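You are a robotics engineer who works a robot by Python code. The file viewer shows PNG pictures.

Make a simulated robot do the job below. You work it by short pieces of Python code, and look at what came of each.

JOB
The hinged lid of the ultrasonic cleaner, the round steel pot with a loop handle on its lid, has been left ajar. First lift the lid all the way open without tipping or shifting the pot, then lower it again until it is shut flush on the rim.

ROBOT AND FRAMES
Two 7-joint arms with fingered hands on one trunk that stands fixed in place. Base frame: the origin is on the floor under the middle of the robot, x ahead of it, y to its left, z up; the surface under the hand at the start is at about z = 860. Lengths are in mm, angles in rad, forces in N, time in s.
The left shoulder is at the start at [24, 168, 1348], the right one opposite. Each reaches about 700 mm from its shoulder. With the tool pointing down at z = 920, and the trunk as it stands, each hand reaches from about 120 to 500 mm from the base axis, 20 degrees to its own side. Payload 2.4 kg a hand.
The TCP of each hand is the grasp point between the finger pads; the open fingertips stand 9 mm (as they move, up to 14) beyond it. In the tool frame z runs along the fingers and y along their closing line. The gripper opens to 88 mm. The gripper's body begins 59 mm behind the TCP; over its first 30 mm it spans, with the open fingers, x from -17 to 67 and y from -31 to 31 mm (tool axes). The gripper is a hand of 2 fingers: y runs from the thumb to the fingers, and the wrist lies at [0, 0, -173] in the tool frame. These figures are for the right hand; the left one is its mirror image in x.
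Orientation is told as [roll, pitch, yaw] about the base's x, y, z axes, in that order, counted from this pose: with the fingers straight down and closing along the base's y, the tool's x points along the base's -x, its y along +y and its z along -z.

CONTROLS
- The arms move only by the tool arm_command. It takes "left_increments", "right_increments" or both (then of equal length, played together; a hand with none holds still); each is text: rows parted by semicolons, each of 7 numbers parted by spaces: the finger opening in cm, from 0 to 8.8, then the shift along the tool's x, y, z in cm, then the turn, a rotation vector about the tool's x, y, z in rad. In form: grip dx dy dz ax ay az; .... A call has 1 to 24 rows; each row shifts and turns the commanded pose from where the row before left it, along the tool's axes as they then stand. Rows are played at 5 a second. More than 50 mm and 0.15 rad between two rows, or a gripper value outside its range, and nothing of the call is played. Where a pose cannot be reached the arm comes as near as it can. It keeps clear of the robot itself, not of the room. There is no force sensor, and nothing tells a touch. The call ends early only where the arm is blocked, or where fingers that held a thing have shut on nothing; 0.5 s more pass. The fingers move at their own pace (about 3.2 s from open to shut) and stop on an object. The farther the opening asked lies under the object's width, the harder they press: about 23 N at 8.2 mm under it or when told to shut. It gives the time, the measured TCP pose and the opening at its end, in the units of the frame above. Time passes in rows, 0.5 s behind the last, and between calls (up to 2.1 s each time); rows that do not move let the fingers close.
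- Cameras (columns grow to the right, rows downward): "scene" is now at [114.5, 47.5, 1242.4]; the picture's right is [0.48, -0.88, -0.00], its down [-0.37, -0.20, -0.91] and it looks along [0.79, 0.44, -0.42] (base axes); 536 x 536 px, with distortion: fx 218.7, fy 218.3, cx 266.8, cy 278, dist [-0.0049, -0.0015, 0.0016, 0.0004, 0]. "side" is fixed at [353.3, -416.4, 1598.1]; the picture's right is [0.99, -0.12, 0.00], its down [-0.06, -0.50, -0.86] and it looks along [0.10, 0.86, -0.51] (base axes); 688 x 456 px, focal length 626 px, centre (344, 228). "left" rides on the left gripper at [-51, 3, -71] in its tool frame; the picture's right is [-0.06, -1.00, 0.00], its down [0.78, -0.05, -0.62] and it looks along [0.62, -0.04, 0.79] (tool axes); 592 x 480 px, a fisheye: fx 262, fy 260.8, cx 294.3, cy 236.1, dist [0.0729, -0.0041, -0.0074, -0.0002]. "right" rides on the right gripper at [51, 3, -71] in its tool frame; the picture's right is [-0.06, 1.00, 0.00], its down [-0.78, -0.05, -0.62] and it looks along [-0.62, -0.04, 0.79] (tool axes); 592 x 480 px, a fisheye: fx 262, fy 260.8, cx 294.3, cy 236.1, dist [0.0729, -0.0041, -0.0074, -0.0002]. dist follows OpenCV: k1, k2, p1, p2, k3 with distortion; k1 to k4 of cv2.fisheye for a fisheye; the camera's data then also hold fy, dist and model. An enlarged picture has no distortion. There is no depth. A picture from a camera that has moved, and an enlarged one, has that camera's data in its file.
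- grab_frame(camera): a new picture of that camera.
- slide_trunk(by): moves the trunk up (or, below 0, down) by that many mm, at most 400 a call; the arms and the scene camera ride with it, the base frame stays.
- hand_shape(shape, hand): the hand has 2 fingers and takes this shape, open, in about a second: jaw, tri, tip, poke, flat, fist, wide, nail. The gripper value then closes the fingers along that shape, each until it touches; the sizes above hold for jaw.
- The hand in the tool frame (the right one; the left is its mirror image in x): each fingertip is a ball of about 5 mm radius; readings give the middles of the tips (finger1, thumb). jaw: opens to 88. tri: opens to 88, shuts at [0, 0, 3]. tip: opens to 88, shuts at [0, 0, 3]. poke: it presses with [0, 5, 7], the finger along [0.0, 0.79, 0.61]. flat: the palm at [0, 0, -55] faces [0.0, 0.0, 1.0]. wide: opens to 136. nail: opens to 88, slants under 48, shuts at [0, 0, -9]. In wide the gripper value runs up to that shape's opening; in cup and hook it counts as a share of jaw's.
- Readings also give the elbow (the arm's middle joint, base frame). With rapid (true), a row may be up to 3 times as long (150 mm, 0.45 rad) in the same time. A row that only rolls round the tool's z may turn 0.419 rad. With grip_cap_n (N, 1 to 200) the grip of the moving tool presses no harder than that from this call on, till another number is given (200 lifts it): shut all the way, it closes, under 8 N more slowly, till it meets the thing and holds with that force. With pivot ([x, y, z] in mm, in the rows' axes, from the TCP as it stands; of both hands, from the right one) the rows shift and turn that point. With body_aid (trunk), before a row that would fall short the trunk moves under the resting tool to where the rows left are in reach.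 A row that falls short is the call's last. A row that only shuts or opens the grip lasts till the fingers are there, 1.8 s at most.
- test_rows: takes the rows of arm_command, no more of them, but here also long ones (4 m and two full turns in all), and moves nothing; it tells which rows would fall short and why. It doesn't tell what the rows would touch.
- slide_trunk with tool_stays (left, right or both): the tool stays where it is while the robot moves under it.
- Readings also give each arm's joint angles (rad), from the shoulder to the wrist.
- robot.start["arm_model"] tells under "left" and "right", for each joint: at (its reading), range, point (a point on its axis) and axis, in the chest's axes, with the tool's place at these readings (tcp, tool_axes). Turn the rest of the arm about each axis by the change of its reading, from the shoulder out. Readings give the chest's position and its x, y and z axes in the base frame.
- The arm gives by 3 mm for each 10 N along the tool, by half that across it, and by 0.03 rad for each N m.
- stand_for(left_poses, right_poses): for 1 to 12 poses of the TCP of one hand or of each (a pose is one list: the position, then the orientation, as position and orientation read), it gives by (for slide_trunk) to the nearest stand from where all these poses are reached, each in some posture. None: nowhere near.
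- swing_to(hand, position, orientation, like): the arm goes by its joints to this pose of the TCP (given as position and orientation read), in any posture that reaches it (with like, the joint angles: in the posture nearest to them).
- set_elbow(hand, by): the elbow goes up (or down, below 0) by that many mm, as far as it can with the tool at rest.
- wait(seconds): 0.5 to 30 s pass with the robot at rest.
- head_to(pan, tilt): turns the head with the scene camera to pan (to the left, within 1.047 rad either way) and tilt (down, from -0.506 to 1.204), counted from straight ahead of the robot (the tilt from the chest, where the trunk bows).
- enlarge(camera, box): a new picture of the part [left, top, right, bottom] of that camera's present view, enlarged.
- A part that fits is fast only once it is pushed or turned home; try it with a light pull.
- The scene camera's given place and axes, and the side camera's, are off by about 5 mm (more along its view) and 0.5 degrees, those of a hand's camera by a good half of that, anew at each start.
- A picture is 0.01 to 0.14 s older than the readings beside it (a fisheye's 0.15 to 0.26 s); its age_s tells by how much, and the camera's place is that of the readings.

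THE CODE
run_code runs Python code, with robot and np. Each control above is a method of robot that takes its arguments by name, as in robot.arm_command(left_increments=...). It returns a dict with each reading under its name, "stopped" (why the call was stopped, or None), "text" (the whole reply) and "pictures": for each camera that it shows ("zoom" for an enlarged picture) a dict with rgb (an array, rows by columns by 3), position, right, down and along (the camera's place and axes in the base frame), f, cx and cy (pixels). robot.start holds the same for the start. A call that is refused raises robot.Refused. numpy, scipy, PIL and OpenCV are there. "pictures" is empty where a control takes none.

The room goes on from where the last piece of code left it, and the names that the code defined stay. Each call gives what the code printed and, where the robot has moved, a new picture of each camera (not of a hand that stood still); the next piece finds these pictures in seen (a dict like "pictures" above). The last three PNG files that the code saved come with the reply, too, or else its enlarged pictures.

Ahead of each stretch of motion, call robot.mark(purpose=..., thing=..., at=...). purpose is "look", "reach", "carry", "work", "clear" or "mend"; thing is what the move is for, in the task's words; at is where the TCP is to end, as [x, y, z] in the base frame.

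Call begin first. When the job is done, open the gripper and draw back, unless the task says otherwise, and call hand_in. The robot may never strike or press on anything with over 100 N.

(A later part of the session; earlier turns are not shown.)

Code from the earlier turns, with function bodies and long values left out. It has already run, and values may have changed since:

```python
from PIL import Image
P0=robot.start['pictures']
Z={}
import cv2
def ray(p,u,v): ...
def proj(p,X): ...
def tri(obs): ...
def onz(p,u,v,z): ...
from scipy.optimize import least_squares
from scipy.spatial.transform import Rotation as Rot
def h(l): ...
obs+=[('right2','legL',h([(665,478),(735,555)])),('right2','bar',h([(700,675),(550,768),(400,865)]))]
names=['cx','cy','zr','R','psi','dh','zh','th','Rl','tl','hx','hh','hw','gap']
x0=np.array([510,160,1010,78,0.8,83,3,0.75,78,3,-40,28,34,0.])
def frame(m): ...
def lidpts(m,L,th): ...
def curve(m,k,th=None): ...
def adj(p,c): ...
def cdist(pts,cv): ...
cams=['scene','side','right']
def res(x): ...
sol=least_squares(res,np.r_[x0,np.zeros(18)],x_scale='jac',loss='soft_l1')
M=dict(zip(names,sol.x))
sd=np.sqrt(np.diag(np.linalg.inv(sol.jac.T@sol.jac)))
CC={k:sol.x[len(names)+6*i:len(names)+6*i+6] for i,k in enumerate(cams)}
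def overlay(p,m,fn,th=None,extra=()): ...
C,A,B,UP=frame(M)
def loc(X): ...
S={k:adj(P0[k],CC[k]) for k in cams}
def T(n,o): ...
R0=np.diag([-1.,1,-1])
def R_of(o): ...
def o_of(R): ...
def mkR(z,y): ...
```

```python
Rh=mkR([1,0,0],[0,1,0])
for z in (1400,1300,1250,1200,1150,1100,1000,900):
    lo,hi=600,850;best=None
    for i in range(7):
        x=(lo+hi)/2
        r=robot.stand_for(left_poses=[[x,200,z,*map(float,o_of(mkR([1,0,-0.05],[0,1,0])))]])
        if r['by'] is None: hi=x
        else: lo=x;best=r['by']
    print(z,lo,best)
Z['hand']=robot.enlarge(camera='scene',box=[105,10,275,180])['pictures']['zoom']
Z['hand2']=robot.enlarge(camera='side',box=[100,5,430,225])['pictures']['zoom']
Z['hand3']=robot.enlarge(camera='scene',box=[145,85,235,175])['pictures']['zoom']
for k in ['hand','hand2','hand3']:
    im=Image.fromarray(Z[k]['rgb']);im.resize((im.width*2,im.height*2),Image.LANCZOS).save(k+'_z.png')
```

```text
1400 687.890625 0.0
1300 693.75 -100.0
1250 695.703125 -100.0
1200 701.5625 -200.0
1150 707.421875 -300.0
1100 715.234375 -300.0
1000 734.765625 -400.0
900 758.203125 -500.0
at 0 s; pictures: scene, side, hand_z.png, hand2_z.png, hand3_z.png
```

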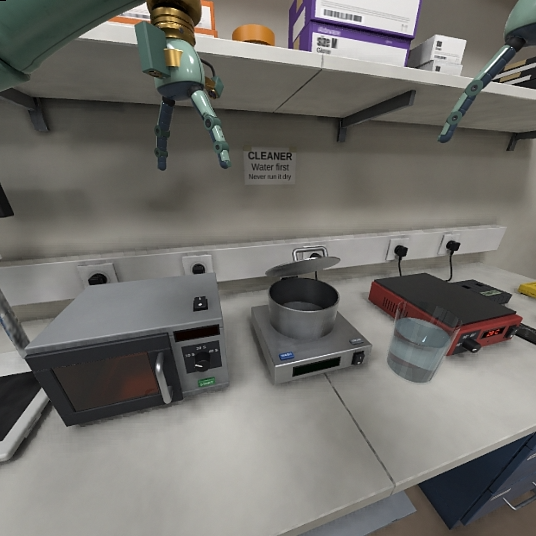

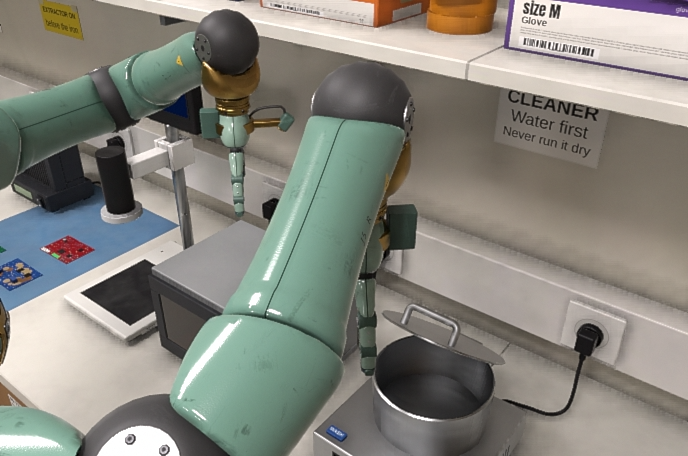

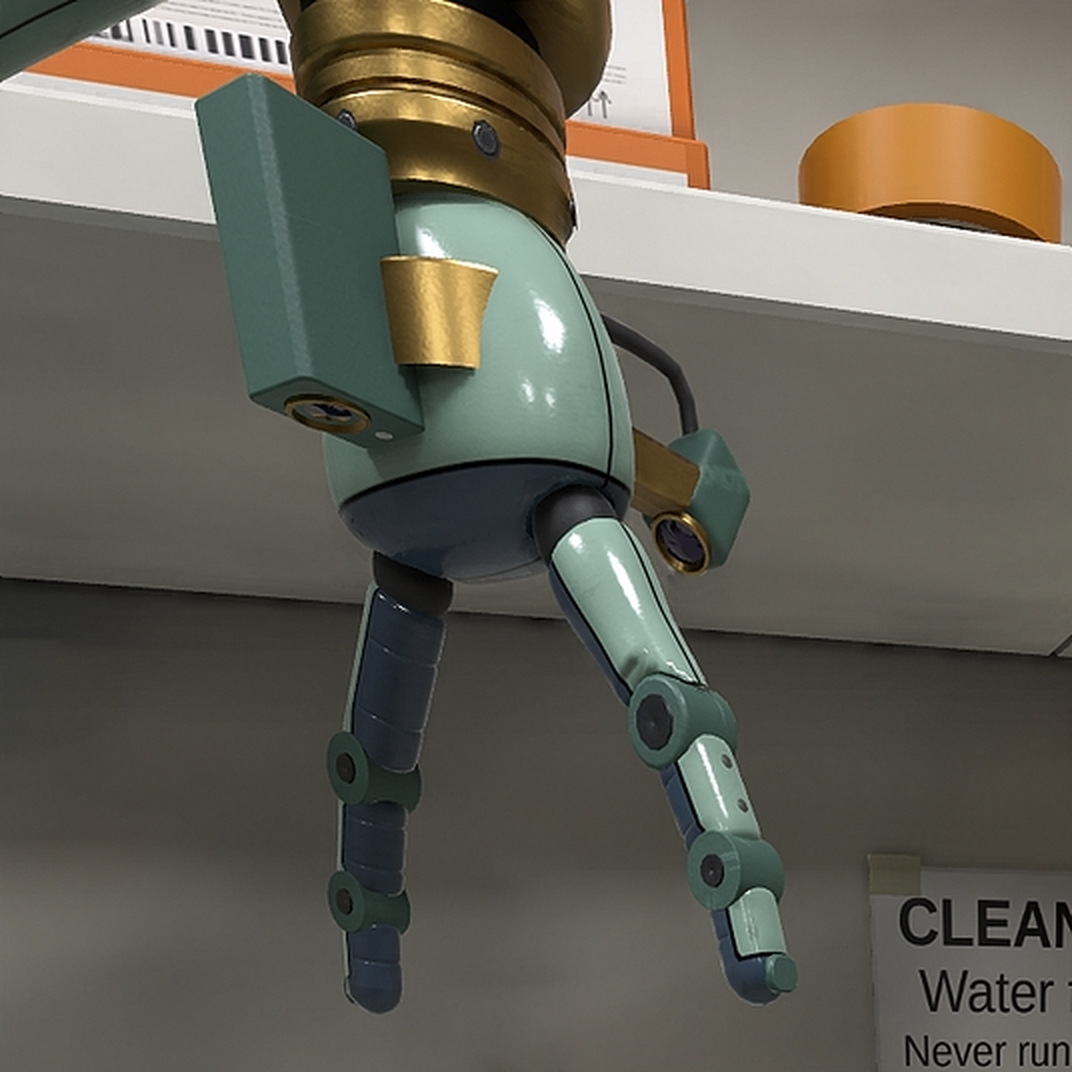

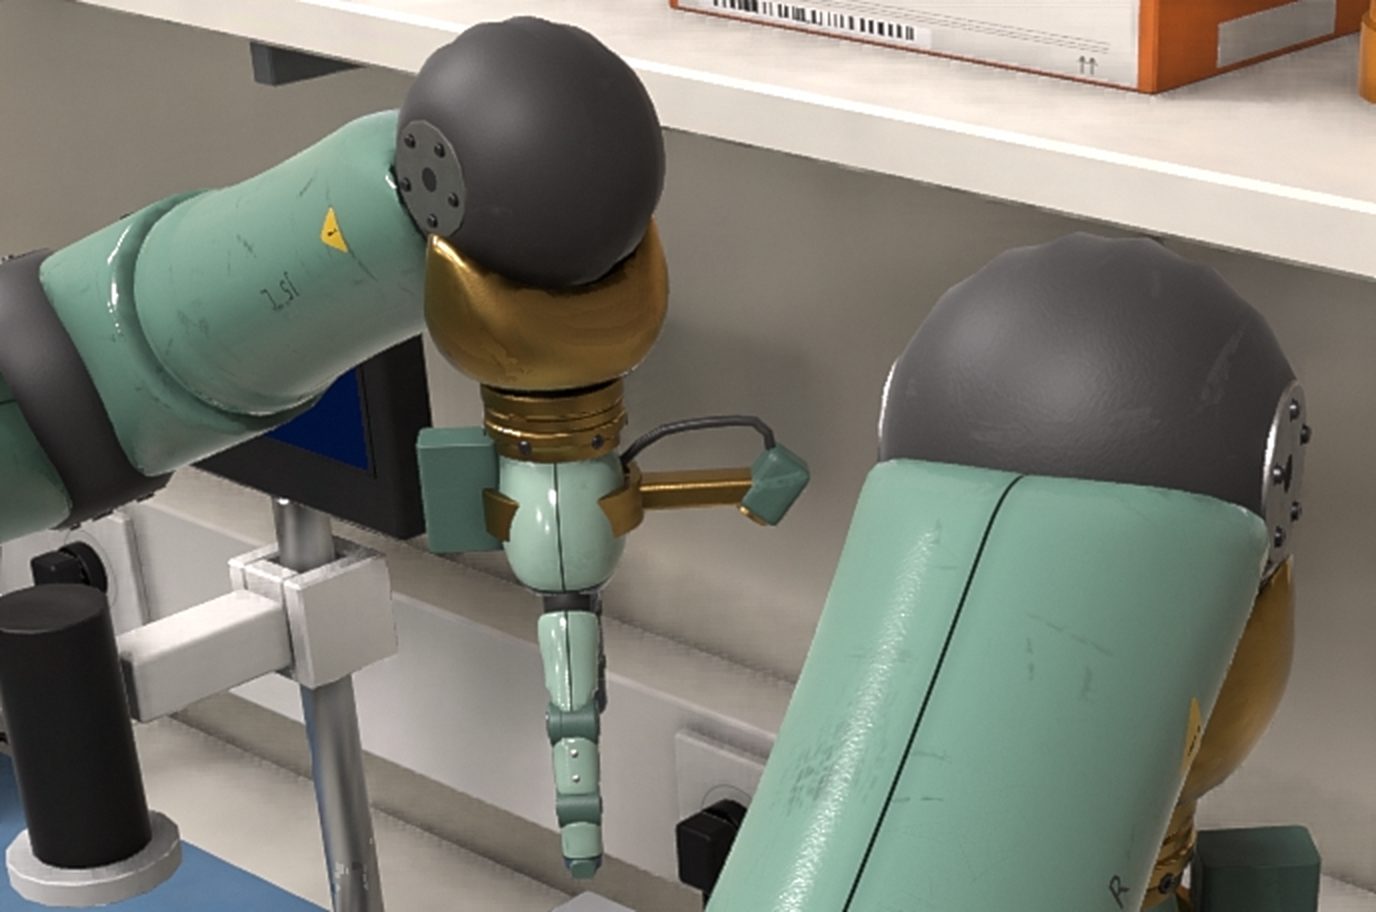

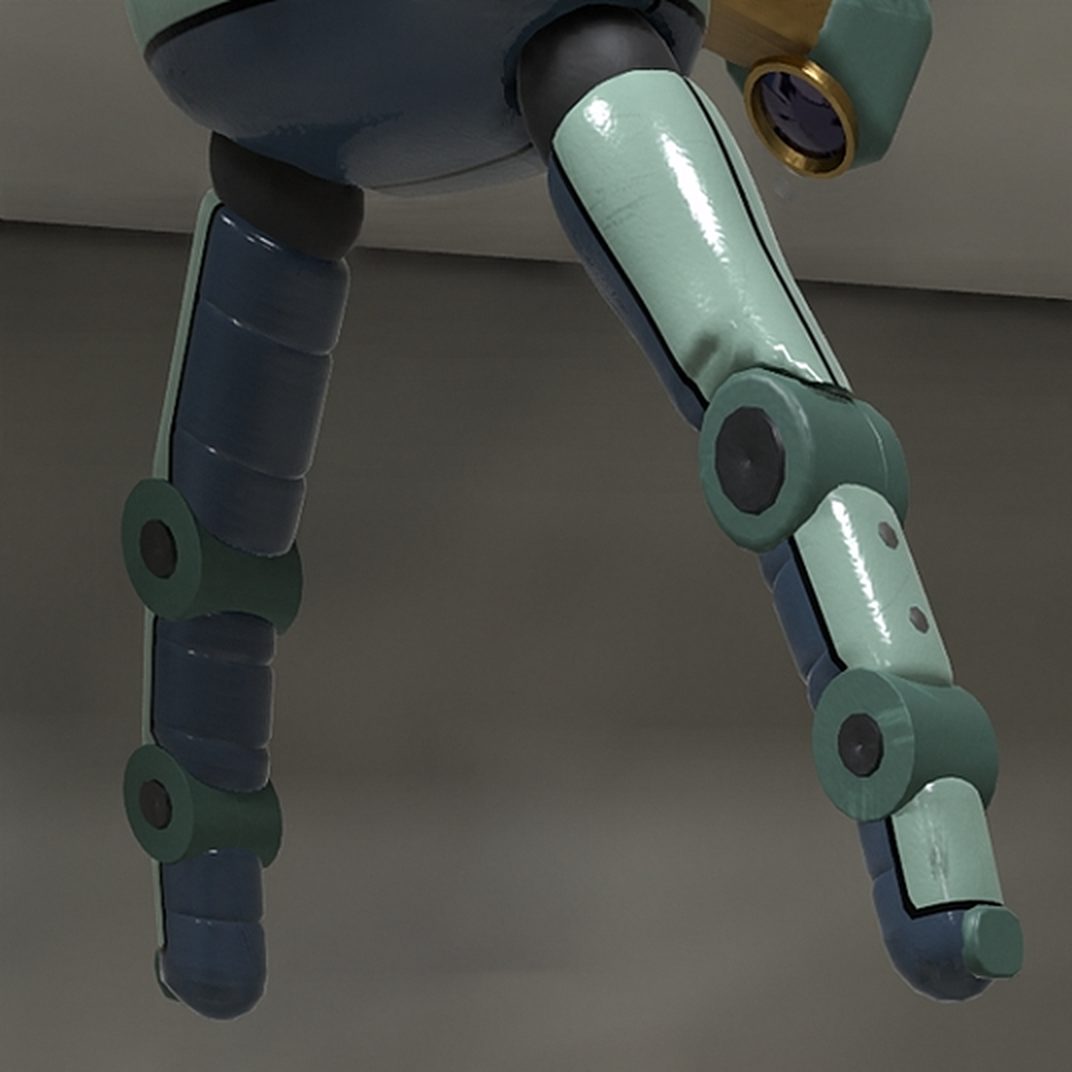

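```python
d2r=np.deg2rad
def lidaxes(m,th):
    C,a,b,z=frame(m);return -a*np.cos(th)+z*np.sin(th),b,a*np.sin(th)+z*np.cos(th)
def Rtool(m,th,al,be):
    er,b,en=lidaxes(m,th);w=np.cos(be)*(np.cos(al)*er+np.sin(al)*b)+np.sin(be)*en
    return mkR(-w,en)
PHI=d2r(56);RHO=72
def ang(thd): return d2r(np.interp(thd,[35,110,125],[52,82,88])),d2r(np.interp(thd,[35,90,110,125],[3,-9,-18,-25]))
def pose_open(m,thd,gap=12,lift=0,rho=None):
    # thumb tip ball against the underside of the lid at angle thd (lift<0: that far off it)
    rho=RHO if rho is None else rho
    th=d2r(thd);R=Rtool(m,th,*ang(thd))
    tip=lidpts(m,[-rho*np.cos(PHI),rho*np.sin(PHI),-5+lift],th)[0]
    return tip-R@np.array([0,-(gap/2+5),3]),R
ps=[]
for t in (35,50,70,90,100,110,120):
    p,R=pose_open(M,t);w=p-173*R[:,2];ps.append([*map(float,p),*map(float,o_of(R))])
    print(t,p.round(),loc(p),'wrist',loc(w),np.linalg.norm(w-[31,168,1198]).round(),'cam',loc(p+R@[-60,0,-75]))
for n in (4,5,6,7): print(n,robot.stand_for(left_poses=ps[:n])['by'])
T('scope ring',[('left',92,256),('side',121,214)])
T('scope top',[('side',110,150),('left',45,310)])
T('clamp',[('side',175,152),('left',5,232)])
T('table seam edge',[('scene',395,488),('right',291,40),('left',454,102)])
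```

```text
35 [ 497.  224. 1075.] [ -15.4   61.6 1075.4] wrist [ -97.4  197.7 1143.8] 330.0 cam [ -89.7   83.7 1132.2]
50 [ 514.  242. 1101.] [   8.9   62.3 1101. ] wrist [ -50.7  209.  1170.7] 364.0 cam [ -49.6   94.1 1170.2]
70 [ 542.  272. 1124.] [  50.1   63.2 1123.6] wrist [  12.9  220.8 1184.7] 419.0 cam [  15.2  107.1 1201.6]
90 [ 574.  305. 1131.] [  96.4   64.2 1130.6] wrist [  69.3  228.4 1177.7] 471.0 cam [  84.6  118.9 1208.7]
100 [ 590.  322. 1128.] [ 119.5   65.1 1128.1] wrist [  85.8  229.6 1169.5] 487.0 cam [ 115.   123.9 1203.8]
110 [ 605.  338. 1122.] [ 141.7   65.9 1121.5] wrist [  99.2  228.8 1161.3] 501.0 cam [ 143.6  128.2 1194.6]
120 [ 619.  353. 1111.] [ 162.2   66.7 1111.3] wrist [ 110.1  225.9 1154.3] 513.0 cam [ 169.5  131.5 1181.8]
4 -200.0
5 -200.0
6 -200.0
7 None
scope ring [  77.7  597.6 1046.7] [1.8, 1.8] ab z [ -49.5  621.8 1046.7]
scope top [  78.3  614.4 1167.9] [5.9, 5.9] ab z [ -37.3  633.2 1167.9]
clamp [ 168.4  718.2 1106.5] [0.2, 0.2] ab z [  99.8  643.4 1106.5]
table seam edge [327.5 -33.1 861.4] [0.9, 0.8, 1.2] ab z [-317.    -1.7  861.4]
at 0 s; pictures: scene, side
```

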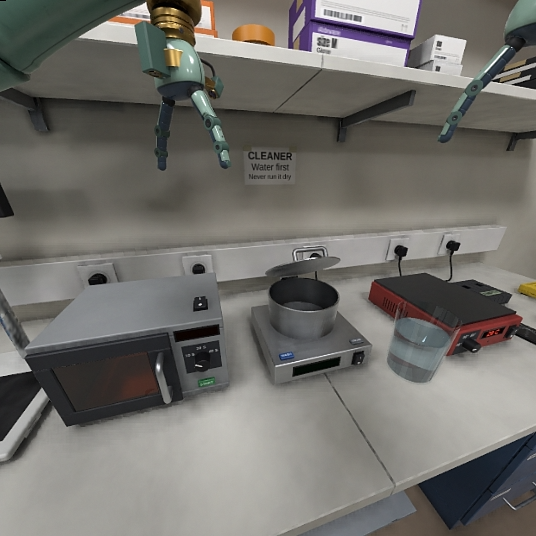

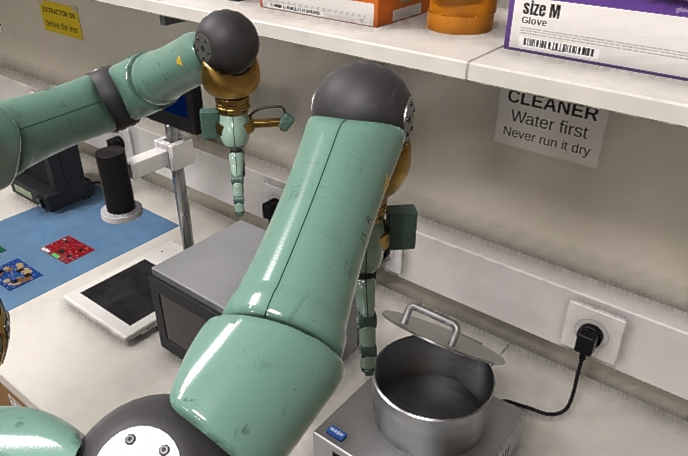

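```python
from scipy.spatial.transform import Slerp
def rows_for(p,R,way):
    out=[]
    for g,q,Q in way:
        d=R.T@(q-p)/10;rv=Rot.from_matrix(R.T@Q).as_rotvec()
        out.append(' '.join(['%.2f'%(g/10)]+['%.4f'%v for v in d]+['%.5f'%v for v in rv]));p,R=q,Q
    return '; '.join(out)
def show(r):
    print({k:r[k] for k in ('stopped','clock','left_position','left_orientation','left_finger_gap','left_fingertips','left_joint angles','left_elbow','chest position')},'elbow',loc(r['left_elbow']))
robot.mark(purpose='reach',thing='lid of the ultrasonic cleaner',at=[310,259,1097])
r=robot.slide_trunk(by=-160);show(r);print(r['chest axes'],r['right_position'])
pc,Rc=np.array(r['left_position']),R_of(r['left_orientation'])
th0=np.rad2deg(M['th'])
pg,Rg=pose_open(M,th0,12,-4.7)
ppre=pg-45*Rg[:,2]
print(ppre,Rot.from_matrix(Rc.T@Rg).magnitude())
sl=Slerp([0,1],Rot.from_matrix([Rc,Rg]))
n=14
v=np.array([.5,.85]+[1]*(n-4)+[.85,.5]);ss=np.cumsum(v)/v.sum();ss[-1]=1
way=[(max(22,88-66*s*1.25),pc+(ppre-pc)*s+UP*10*np.sin(np.pi*s),sl(s).as_matrix()) for s in ss]
t=robot.test_rows(left_increments=rows_for(pc,Rc,way+[(12,*pose_open(M,a)) for a in (35,50,65,80,90,100,110,115,120)]))
print(t)
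```

```text
{'stopped': None, 'clock': 2.4, 'left_position': [309.8, 260.4, 1097.5], 'left_orientation': [-0.003, 0.0, 0.0], 'left_finger_gap': 87.6, 'left_fingertips': [[0.0, 49.4, 3.1], [0.0, -50.7, 3.4]], 'left_joint angles': [1.225, 1.223, -0.754, 2.138, -1.447, 2.007, -0.682], 'left_elbow': [141.0, 418.3, 1163.9], 'chest position': [17.4, 0.6, 1188.4]} elbow [-131.   450.  1163.9]
[[0.9982, -0.0001, -0.0596], [0.0, 1.0, -0.0011], [0.0596, 0.0011, 0.9982]] [410.6, -29.7, 1120.7]
[ 454.94009116  232.7586165  1089.69326773] 1.6885925762382374
{'stopped': None, 'text': 'every row is in reach\nleft fingertips at the last pose, as now bent (base frame): [[636.0, 391.0, 1090.0], [606.0, 307.0, 1133.0]]', 'every row is in reach': '', 'left fingertips at the last pose, as now bent (base frame)': [[636.0, 391.0, 1090.0], [606.0, 307.0, 1133.0]], 'pictures': {}}
at 2 s; pictures: scene, right, left, side
```

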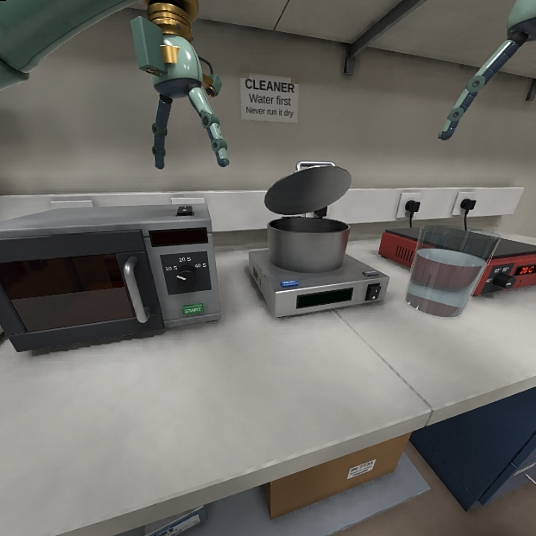

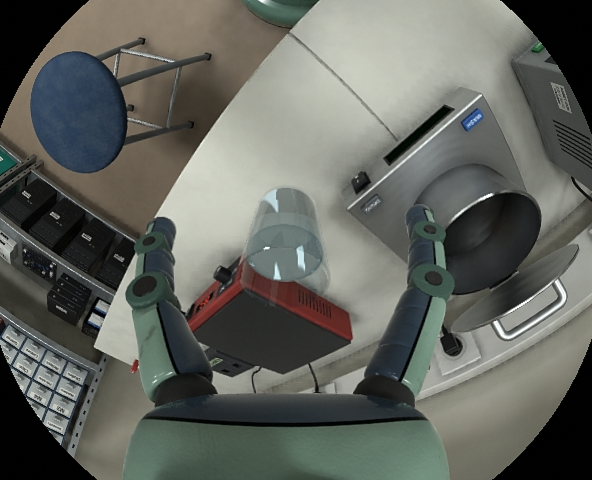

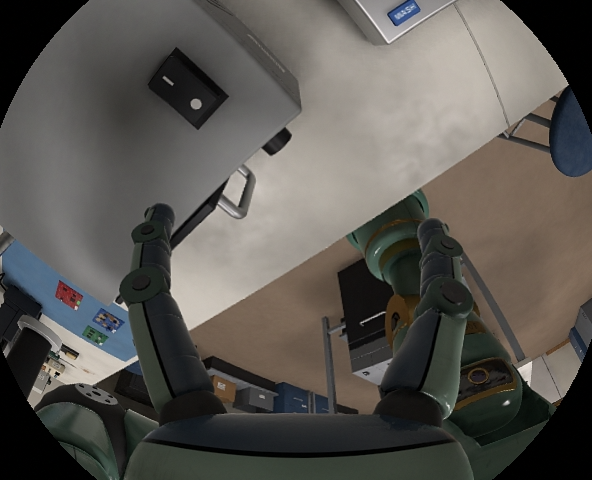

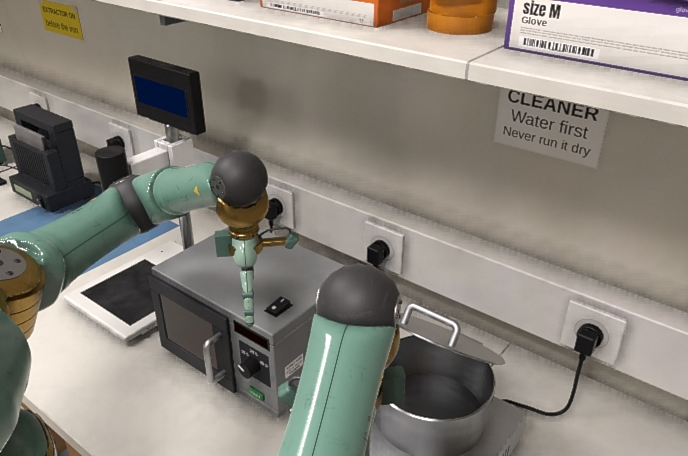

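```python
robot.mark(purpose='reach',thing='lid of the ultrasonic cleaner',at=[float(v) for v in pg.round()])
def go(way,**kw):
    global pc,Rc,r
    r=robot.arm_command(left_increments=rows_for(pc,Rc,way),**kw)
    pc,Rc=way[-1][1],way[-1][2];show(r)
    print('err',(np.array(r['left_position'])-pc).round(1),Rot.from_matrix(R_of(r['left_orientation'])@Rc.T).as_rotvec().round(3))
    return r
go(way)
Z['scene3']=robot.enlarge(camera='scene',box=[245,155,375,285])['pictures']['zoom']
Z['right3']=robot.enlarge(camera='right',box=[405,160,590,345])['pictures']['zoom']
Z['left3']=robot.grab_frame(camera='left')['pictures']['left']
overlay(adj(Z['scene3'],CC['scene']),M,'scene_o.png');overlay(adj(Z['right3'],CC['right']),M,'right_o.png');overlay(Z['left3'],M,'left_o.png')
```

```text
{'stopped': None, 'clock': 6.4, 'left_position': [454.8, 229.5, 1089.1], 'left_orientation': [1.108, -0.473, -1.595], 'left_finger_gap': 21.8, 'left_fingertips': [[0.5, 16.9, 2.9], [0.1, -16.8, 3.0]], 'left_joint angles': [1.052, 1.381, -1.058, 2.215, -2.555, 0.689, -1.642], 'left_elbow': [105.5, 432.4, 1158.1], 'chest position': [19.0, 1.2, 1189.0]} elbow [-146.3  485.  1158.1]
err [-0.1 -3.3 -0.6] [-0.001  0.002  0.002]
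at 6 s; pictures: scene, left, side, scene_o.png, right_o.png, left_o.png
```

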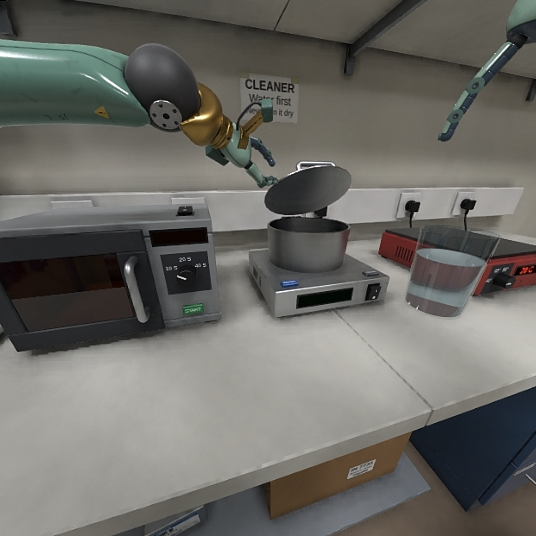

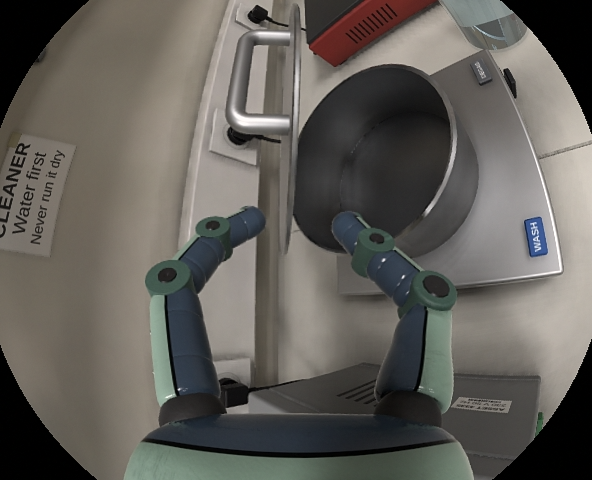

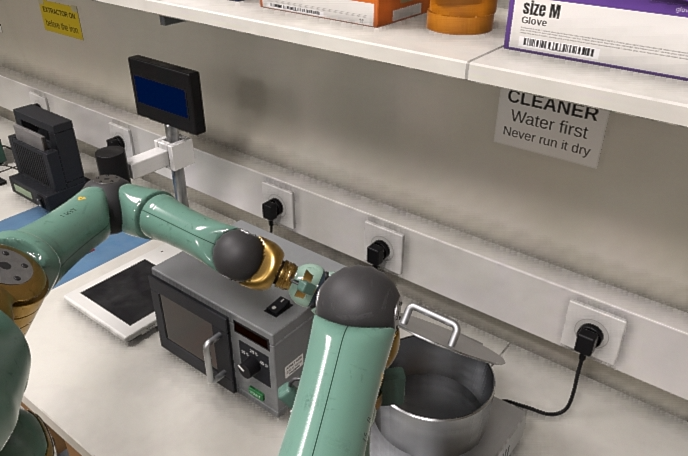

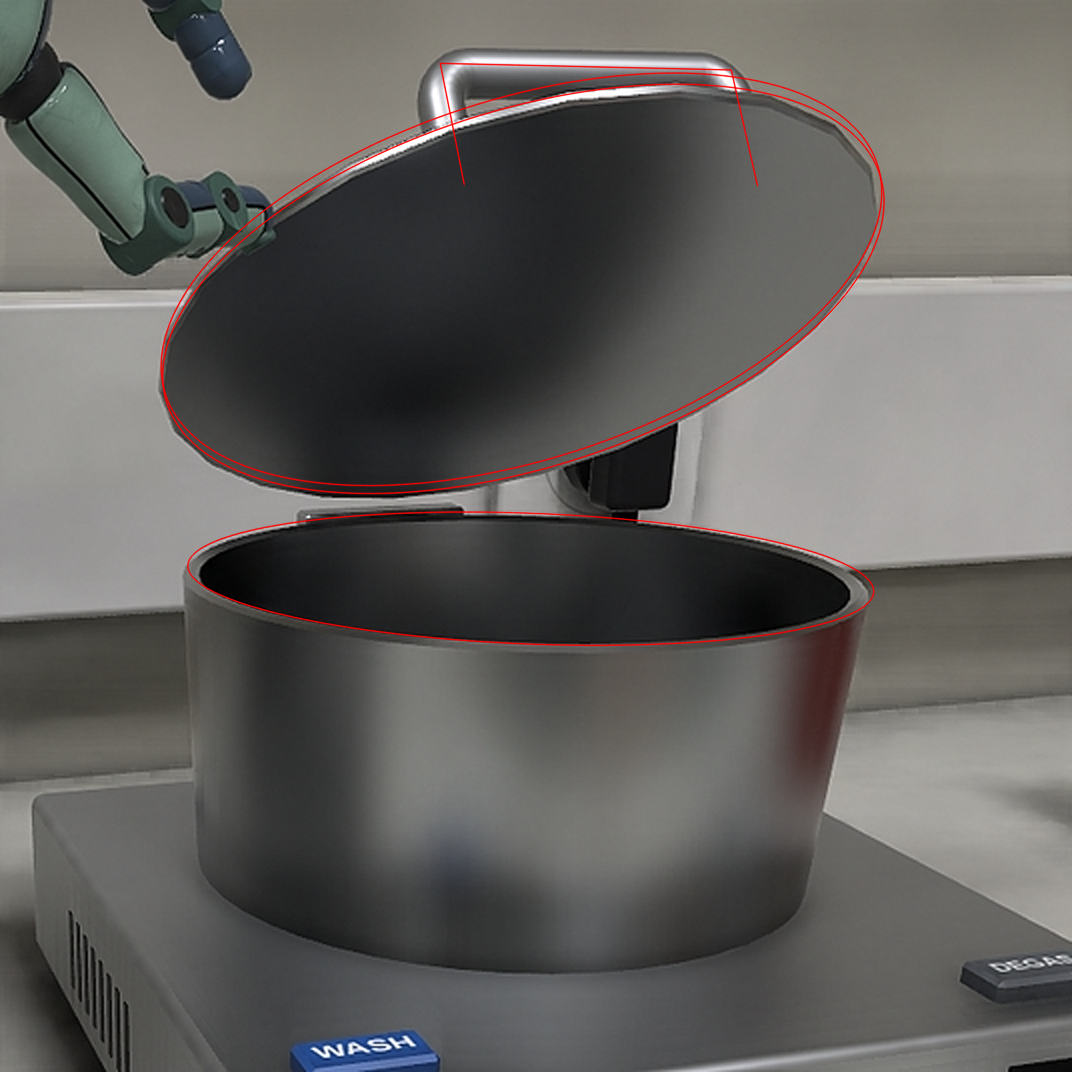

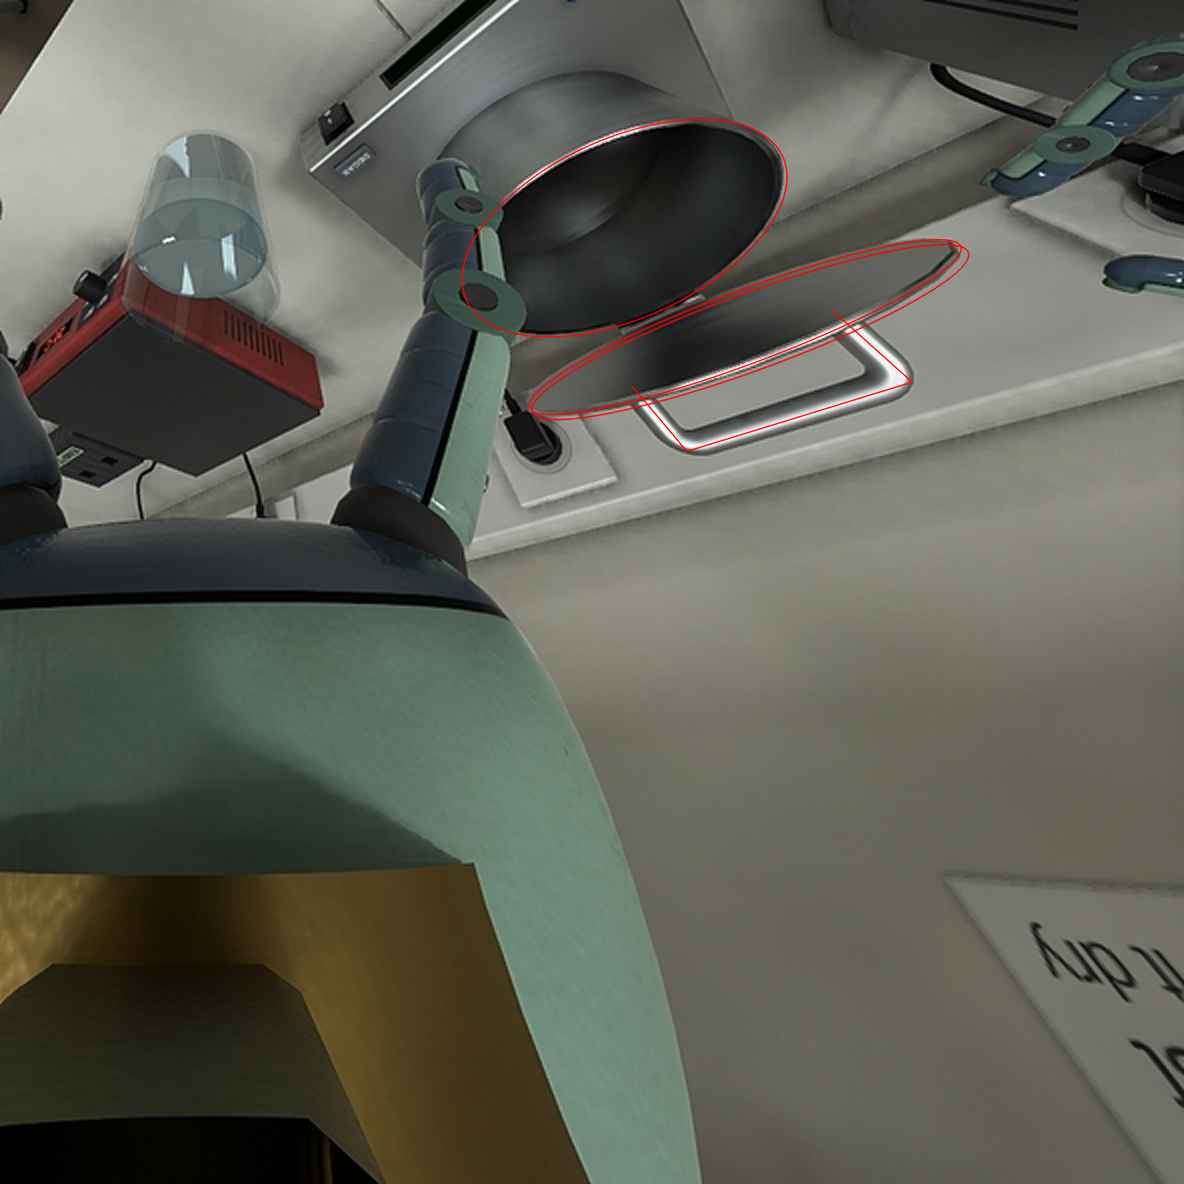

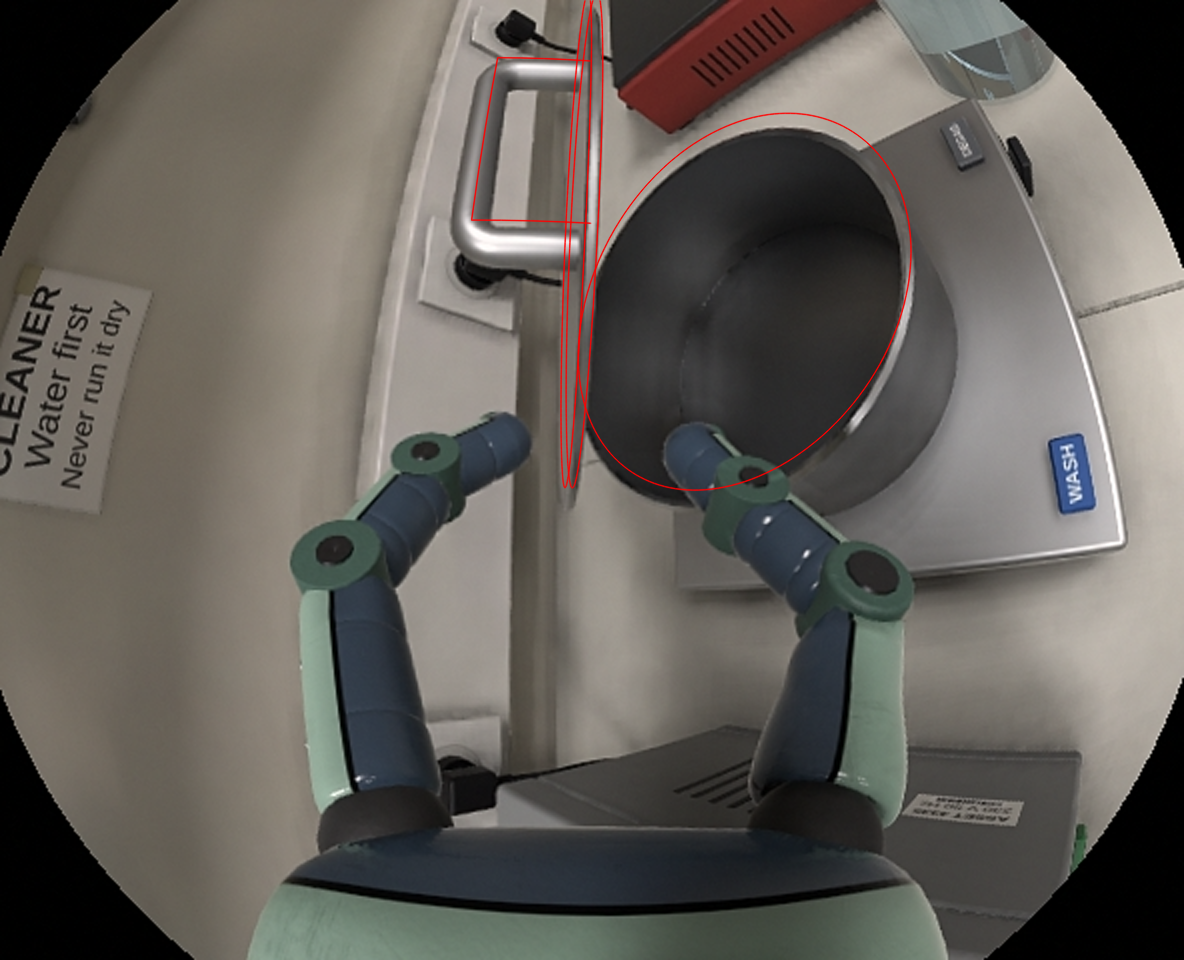

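```python
obs2=obs+[('left3','legL',h([(520,245),(570,248)])),('left3','bar',h([(478,150),(474,195)])),('left3','legR',h([(525,75),(570,76)])),
('left3','rim',h([(912,260),(905,320),(885,378),(858,425),(660,503),(610,472),(640,195),(700,146),(790,124),(850,145),(895,195)])),
('scene3','rim',h([(184,572),(300,523),(500,516),(700,530),(830,562),(868,595),(800,633),(600,653),(400,646),(250,617)])),
('scene3','lidb',h([(160,385),(176,432),(215,466),(280,490),(400,498),(550,472),(680,422),(770,365),(850,280),(878,205)])),
('scene3','lidt',h([(420,130),(350,162),(580,90),(680,83),(790,100),(845,128)])),('scene3','bar',h([(500,73.5)])),
('right3','bar',h([(750,424),(850,395)])),('right3','legL',h([(872,342)])),('right3','legR',h([(660,418)])),
('right3','rim',h([(700,119),(600,138),(520,187),(785,180),(760,245),(560,334)]))]
pm,Rm=np.array(r['left_position']),R_of(r['left_orientation'])
tips=[pm+Rm@np.array(t) for t in r['left_fingertips']]
tobs=[('left3',0,(503,440)),('left3',1,(694,452)),('scene3',0,(224,72)),('scene3',1,(250,212)),('right3',0,(1128,271)),('right3',1,(1013,178))]
cams4=cams+['left'];shots=['scene','right','scene3','right3','left3']
def res2(x):
    m=dict(zip(names,x));n=len(names);c={k:x[n+6*i:n+6*i+6] for i,k in enumerate(cams4)}
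    n+=24;sh={k:x[n+6*i:n+6*i+6] for i,k in enumerate(shots)}
    def cam(pk): return adj(Z[pk],c[pk.rstrip('23')]+sh.get(pk.rstrip('2'),np.zeros(6)))
    r=[]
    for pk,k,pts in obs2: r+=list(cdist(pts,proj(cam(pk),curve(m,k))))
    for pk,i,uv in tobs: r+=list((proj(cam(pk),tips[i]+sh['left3'][:3])[0]-h(uv))/2)
    for k in cams4:
        s=.55 if k in('right','left') else 1
        r+=list(c[k][:3]/(4*s))+list(c[k][3:]/(0.006*s))
    for k in shots: r+=list(sh[k][:3]/1.0)+list(sh[k][3:]/.002)
    r+=[m['gap']/.3]
    return np.array(r)
sol2=least_squares(res2,np.r_[sol.x,np.zeros(36)],x_scale='jac',loss='soft_l1')
M=dict(zip(names,sol2.x));sd=np.sqrt(np.diag(np.linalg.inv(sol2.jac.T@sol2.jac)))
for n,v,s in zip(names,sol2.x,sd):print(n,round(v,3),round(s,3))
np.set_printoptions(suppress=True,precision=4)
XX=sol2.x[len(names):].reshape(-1,6);print(XX,np.sqrt(np.mean(sol2.fun**2)))
CC={'scene':XX[0]+XX[6],'side':XX[1],'right':XX[2]+XX[7],'left':XX[3]+XX[8]}
overlay(adj(Z['scene3'],CC['scene']),M,'scene_o.png');overlay(adj(Z['left3'],CC['left']),M,'left_o.png')
```

```text
cx 549.894 1.571
cy 196.221 1.256
zr 992.237 1.496
R 83.275 0.413
psi 0.785 0.004
dh 94.512 0.816
zh 3.185 0.736
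th 0.614 0.002
Rl 86.304 0.435
tl 2.629 0.245
hx -54.789 0.499
hh 28.637 0.362
hw 34.929 0.218
gap -0.0 0.3
[[-2.8708  1.3956 -0.7861 -0.003   0.0008  0.0059]
 [ 0.3489  0.9444  4.4437 -0.0082  0.0009 -0.001 ]
 [-2.97    1.2629  3.5266 -0.0015  0.0066  0.0016]
 [ 1.4994 -1.1     2.2532  0.0012  0.002  -0.0007]
 [-0.0588  0.2673 -0.4866 -0.0006 -0.0007  0.0006]
 [ 0.0414  0.5649 -0.0783 -0.0002  0.001   0.0005]
 [-0.0874 -0.1786  0.4226  0.0003  0.0008 -0.0001]
 [-0.445  -0.2754  0.5233 -0.0003  0.0002  0.0001]
 [ 0.561  -0.3934 -0.6141  0.0004  0.0007 -0.0002]] 0.8813734930071344
at 6 s; pictures: scene_o.png, left_o.png
```

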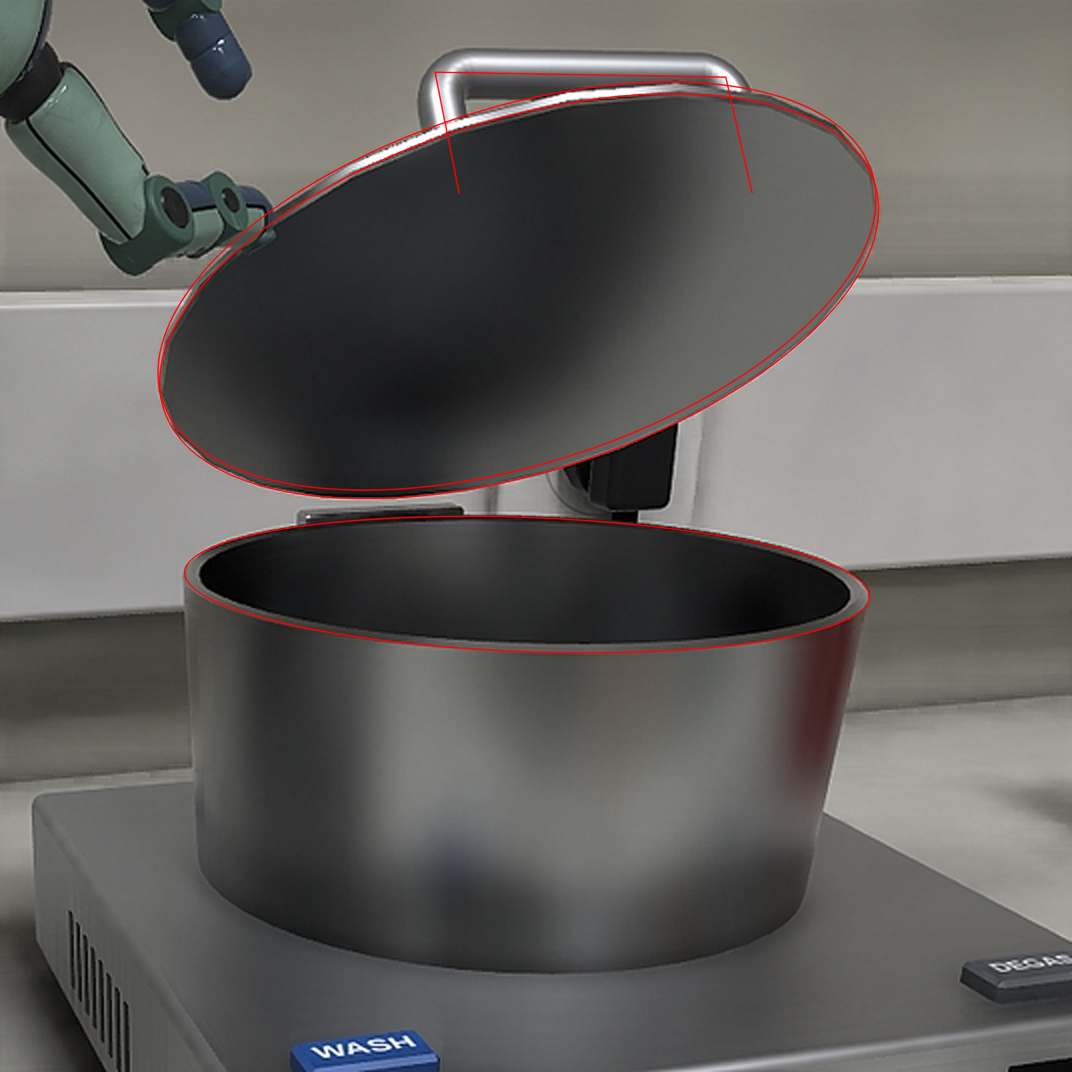

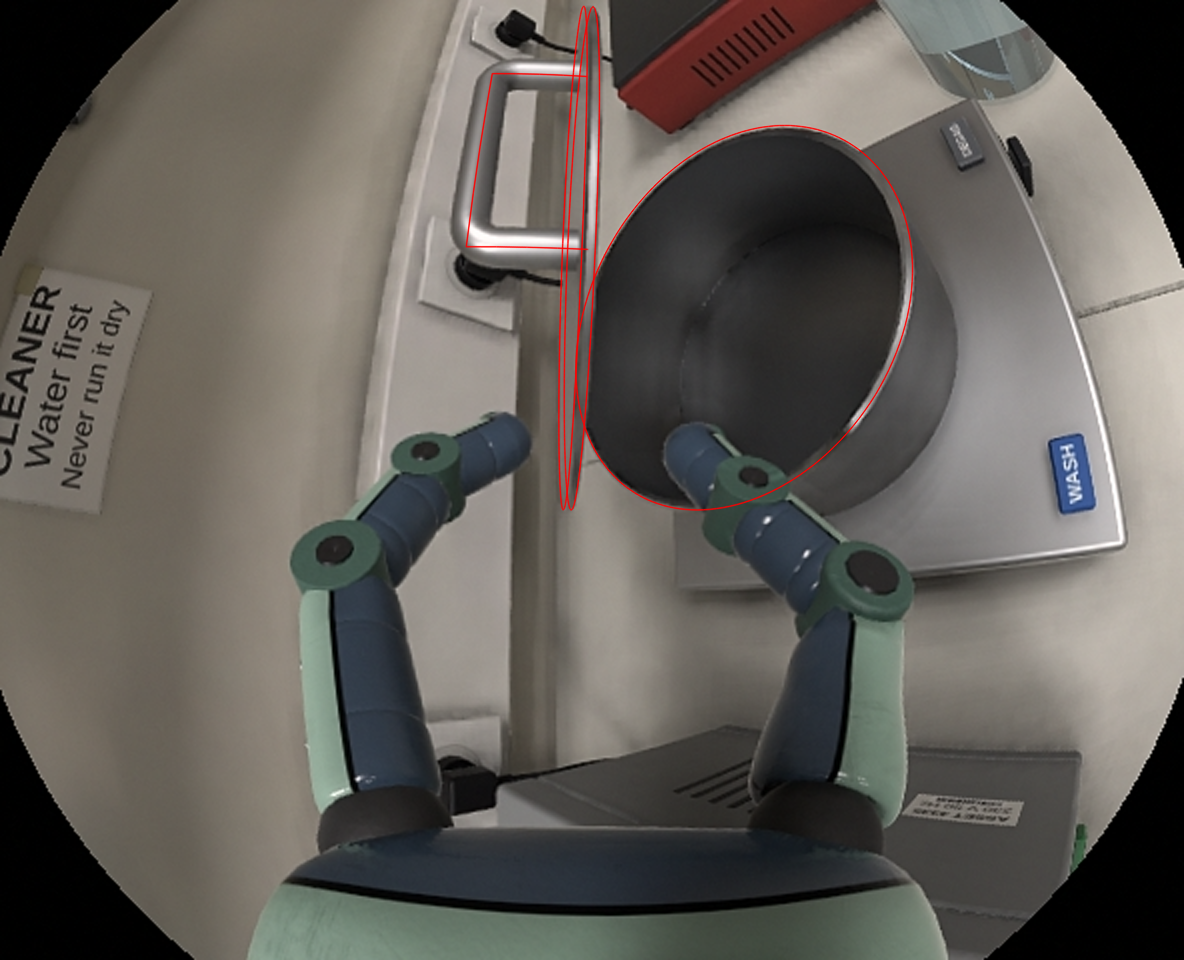

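```python
C,A,B,UP=frame(M)
pc=pc+np.array([0,-2.5,-0.4])
TR=5.7
LC=np.r_[Rm.T@XX[3][:3],Rm.T@XX[3][3:]]
def lcam(p):
    R=R_of(r['left_orientation']);return adj(p,np.r_[R@LC[:3],R@LC[3:]])
def pose_open(m,thd,gap=12,lift=0,rho=None):
    rho=RHO if rho is None else rho
    th=d2r(thd);R=Rtool(m,th,*ang(thd))
    tip=lidpts(m,[-rho*np.cos(PHI),rho*np.sin(PHI),-TR+lift],th)[0]
    return tip-R@np.array([0,-(gap/2+TR),3]),R
def potshots():
    return {'side':robot.enlarge(camera='side',box=[380,356,530,456])['pictures']['zoom'],
            'scene':robot.enlarge(camera='scene',box=[255,200,365,310])['pictures']['zoom']}
REF=potshots()
def gray(p): 
    g=cv2.GaussianBlur(cv2.cvtColor(p['rgb'],cv2.COLOR_RGB2GRAY).astype(np.float32),(0,0),1);return (g-g.mean())/g.std()
def compare(now,fn='cmp.png'):
    ims=[]
    for k in ('side','scene'):
        a,b=gray(REF[k]),gray(now[k]);im=np.clip(np.stack([a,b,b],2)*50+120,0,255).astype(np.uint8)
        ims.append(np.pad(im,((0,536-im.shape[0]),(0,0),(0,0))))
    Image.fromarray(np.hstack(ims)).save(fn)
pg,Rg=pose_open(M,th0,12,-4.7)
way=[(g,pc+(pg-pc)*s,Rg) for g,s in((22,.25),(22,.6),(17,.88),(12.5,1))]
robot.mark(purpose='reach',thing='lid of the ultrasonic cleaner',at=[float(v) for v in pg.round()])
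go(way)
p=robot.grab_frame(camera='left')['pictures']['left'];overlay(lcam(p),M,'left_o.png')
p=robot.enlarge(camera='scene',box=[245,135,375,265])['pictures']['zoom'];overlay(adj(p,CC['scene']),M,'scene_o.png')
```

```text
{'stopped': None, 'clock': 7.7, 'left_position': [491.1, 227.3, 1072.8], 'left_orientation': [1.108, -0.473, -1.595], 'left_finger_gap': 10.0, 'left_fingertips': [[-0.7, 6.8, 1.8], [0.0, -9.4, 2.4]], 'left_joint angles': [1.058, 1.246, -1.075, 2.046, -2.559, 0.661, -1.716], 'left_elbow': [135.2, 417.0, 1140.6], 'chest position': [19.3, 1.1, 1189.0]} elbow [-137.3  449.3 1140.6]
err [-2.6  0.2  0.3] [-0.001  0.002 -0.001]
at 8 s; pictures: scene, left, side, left_o.png, scene_o.png
```

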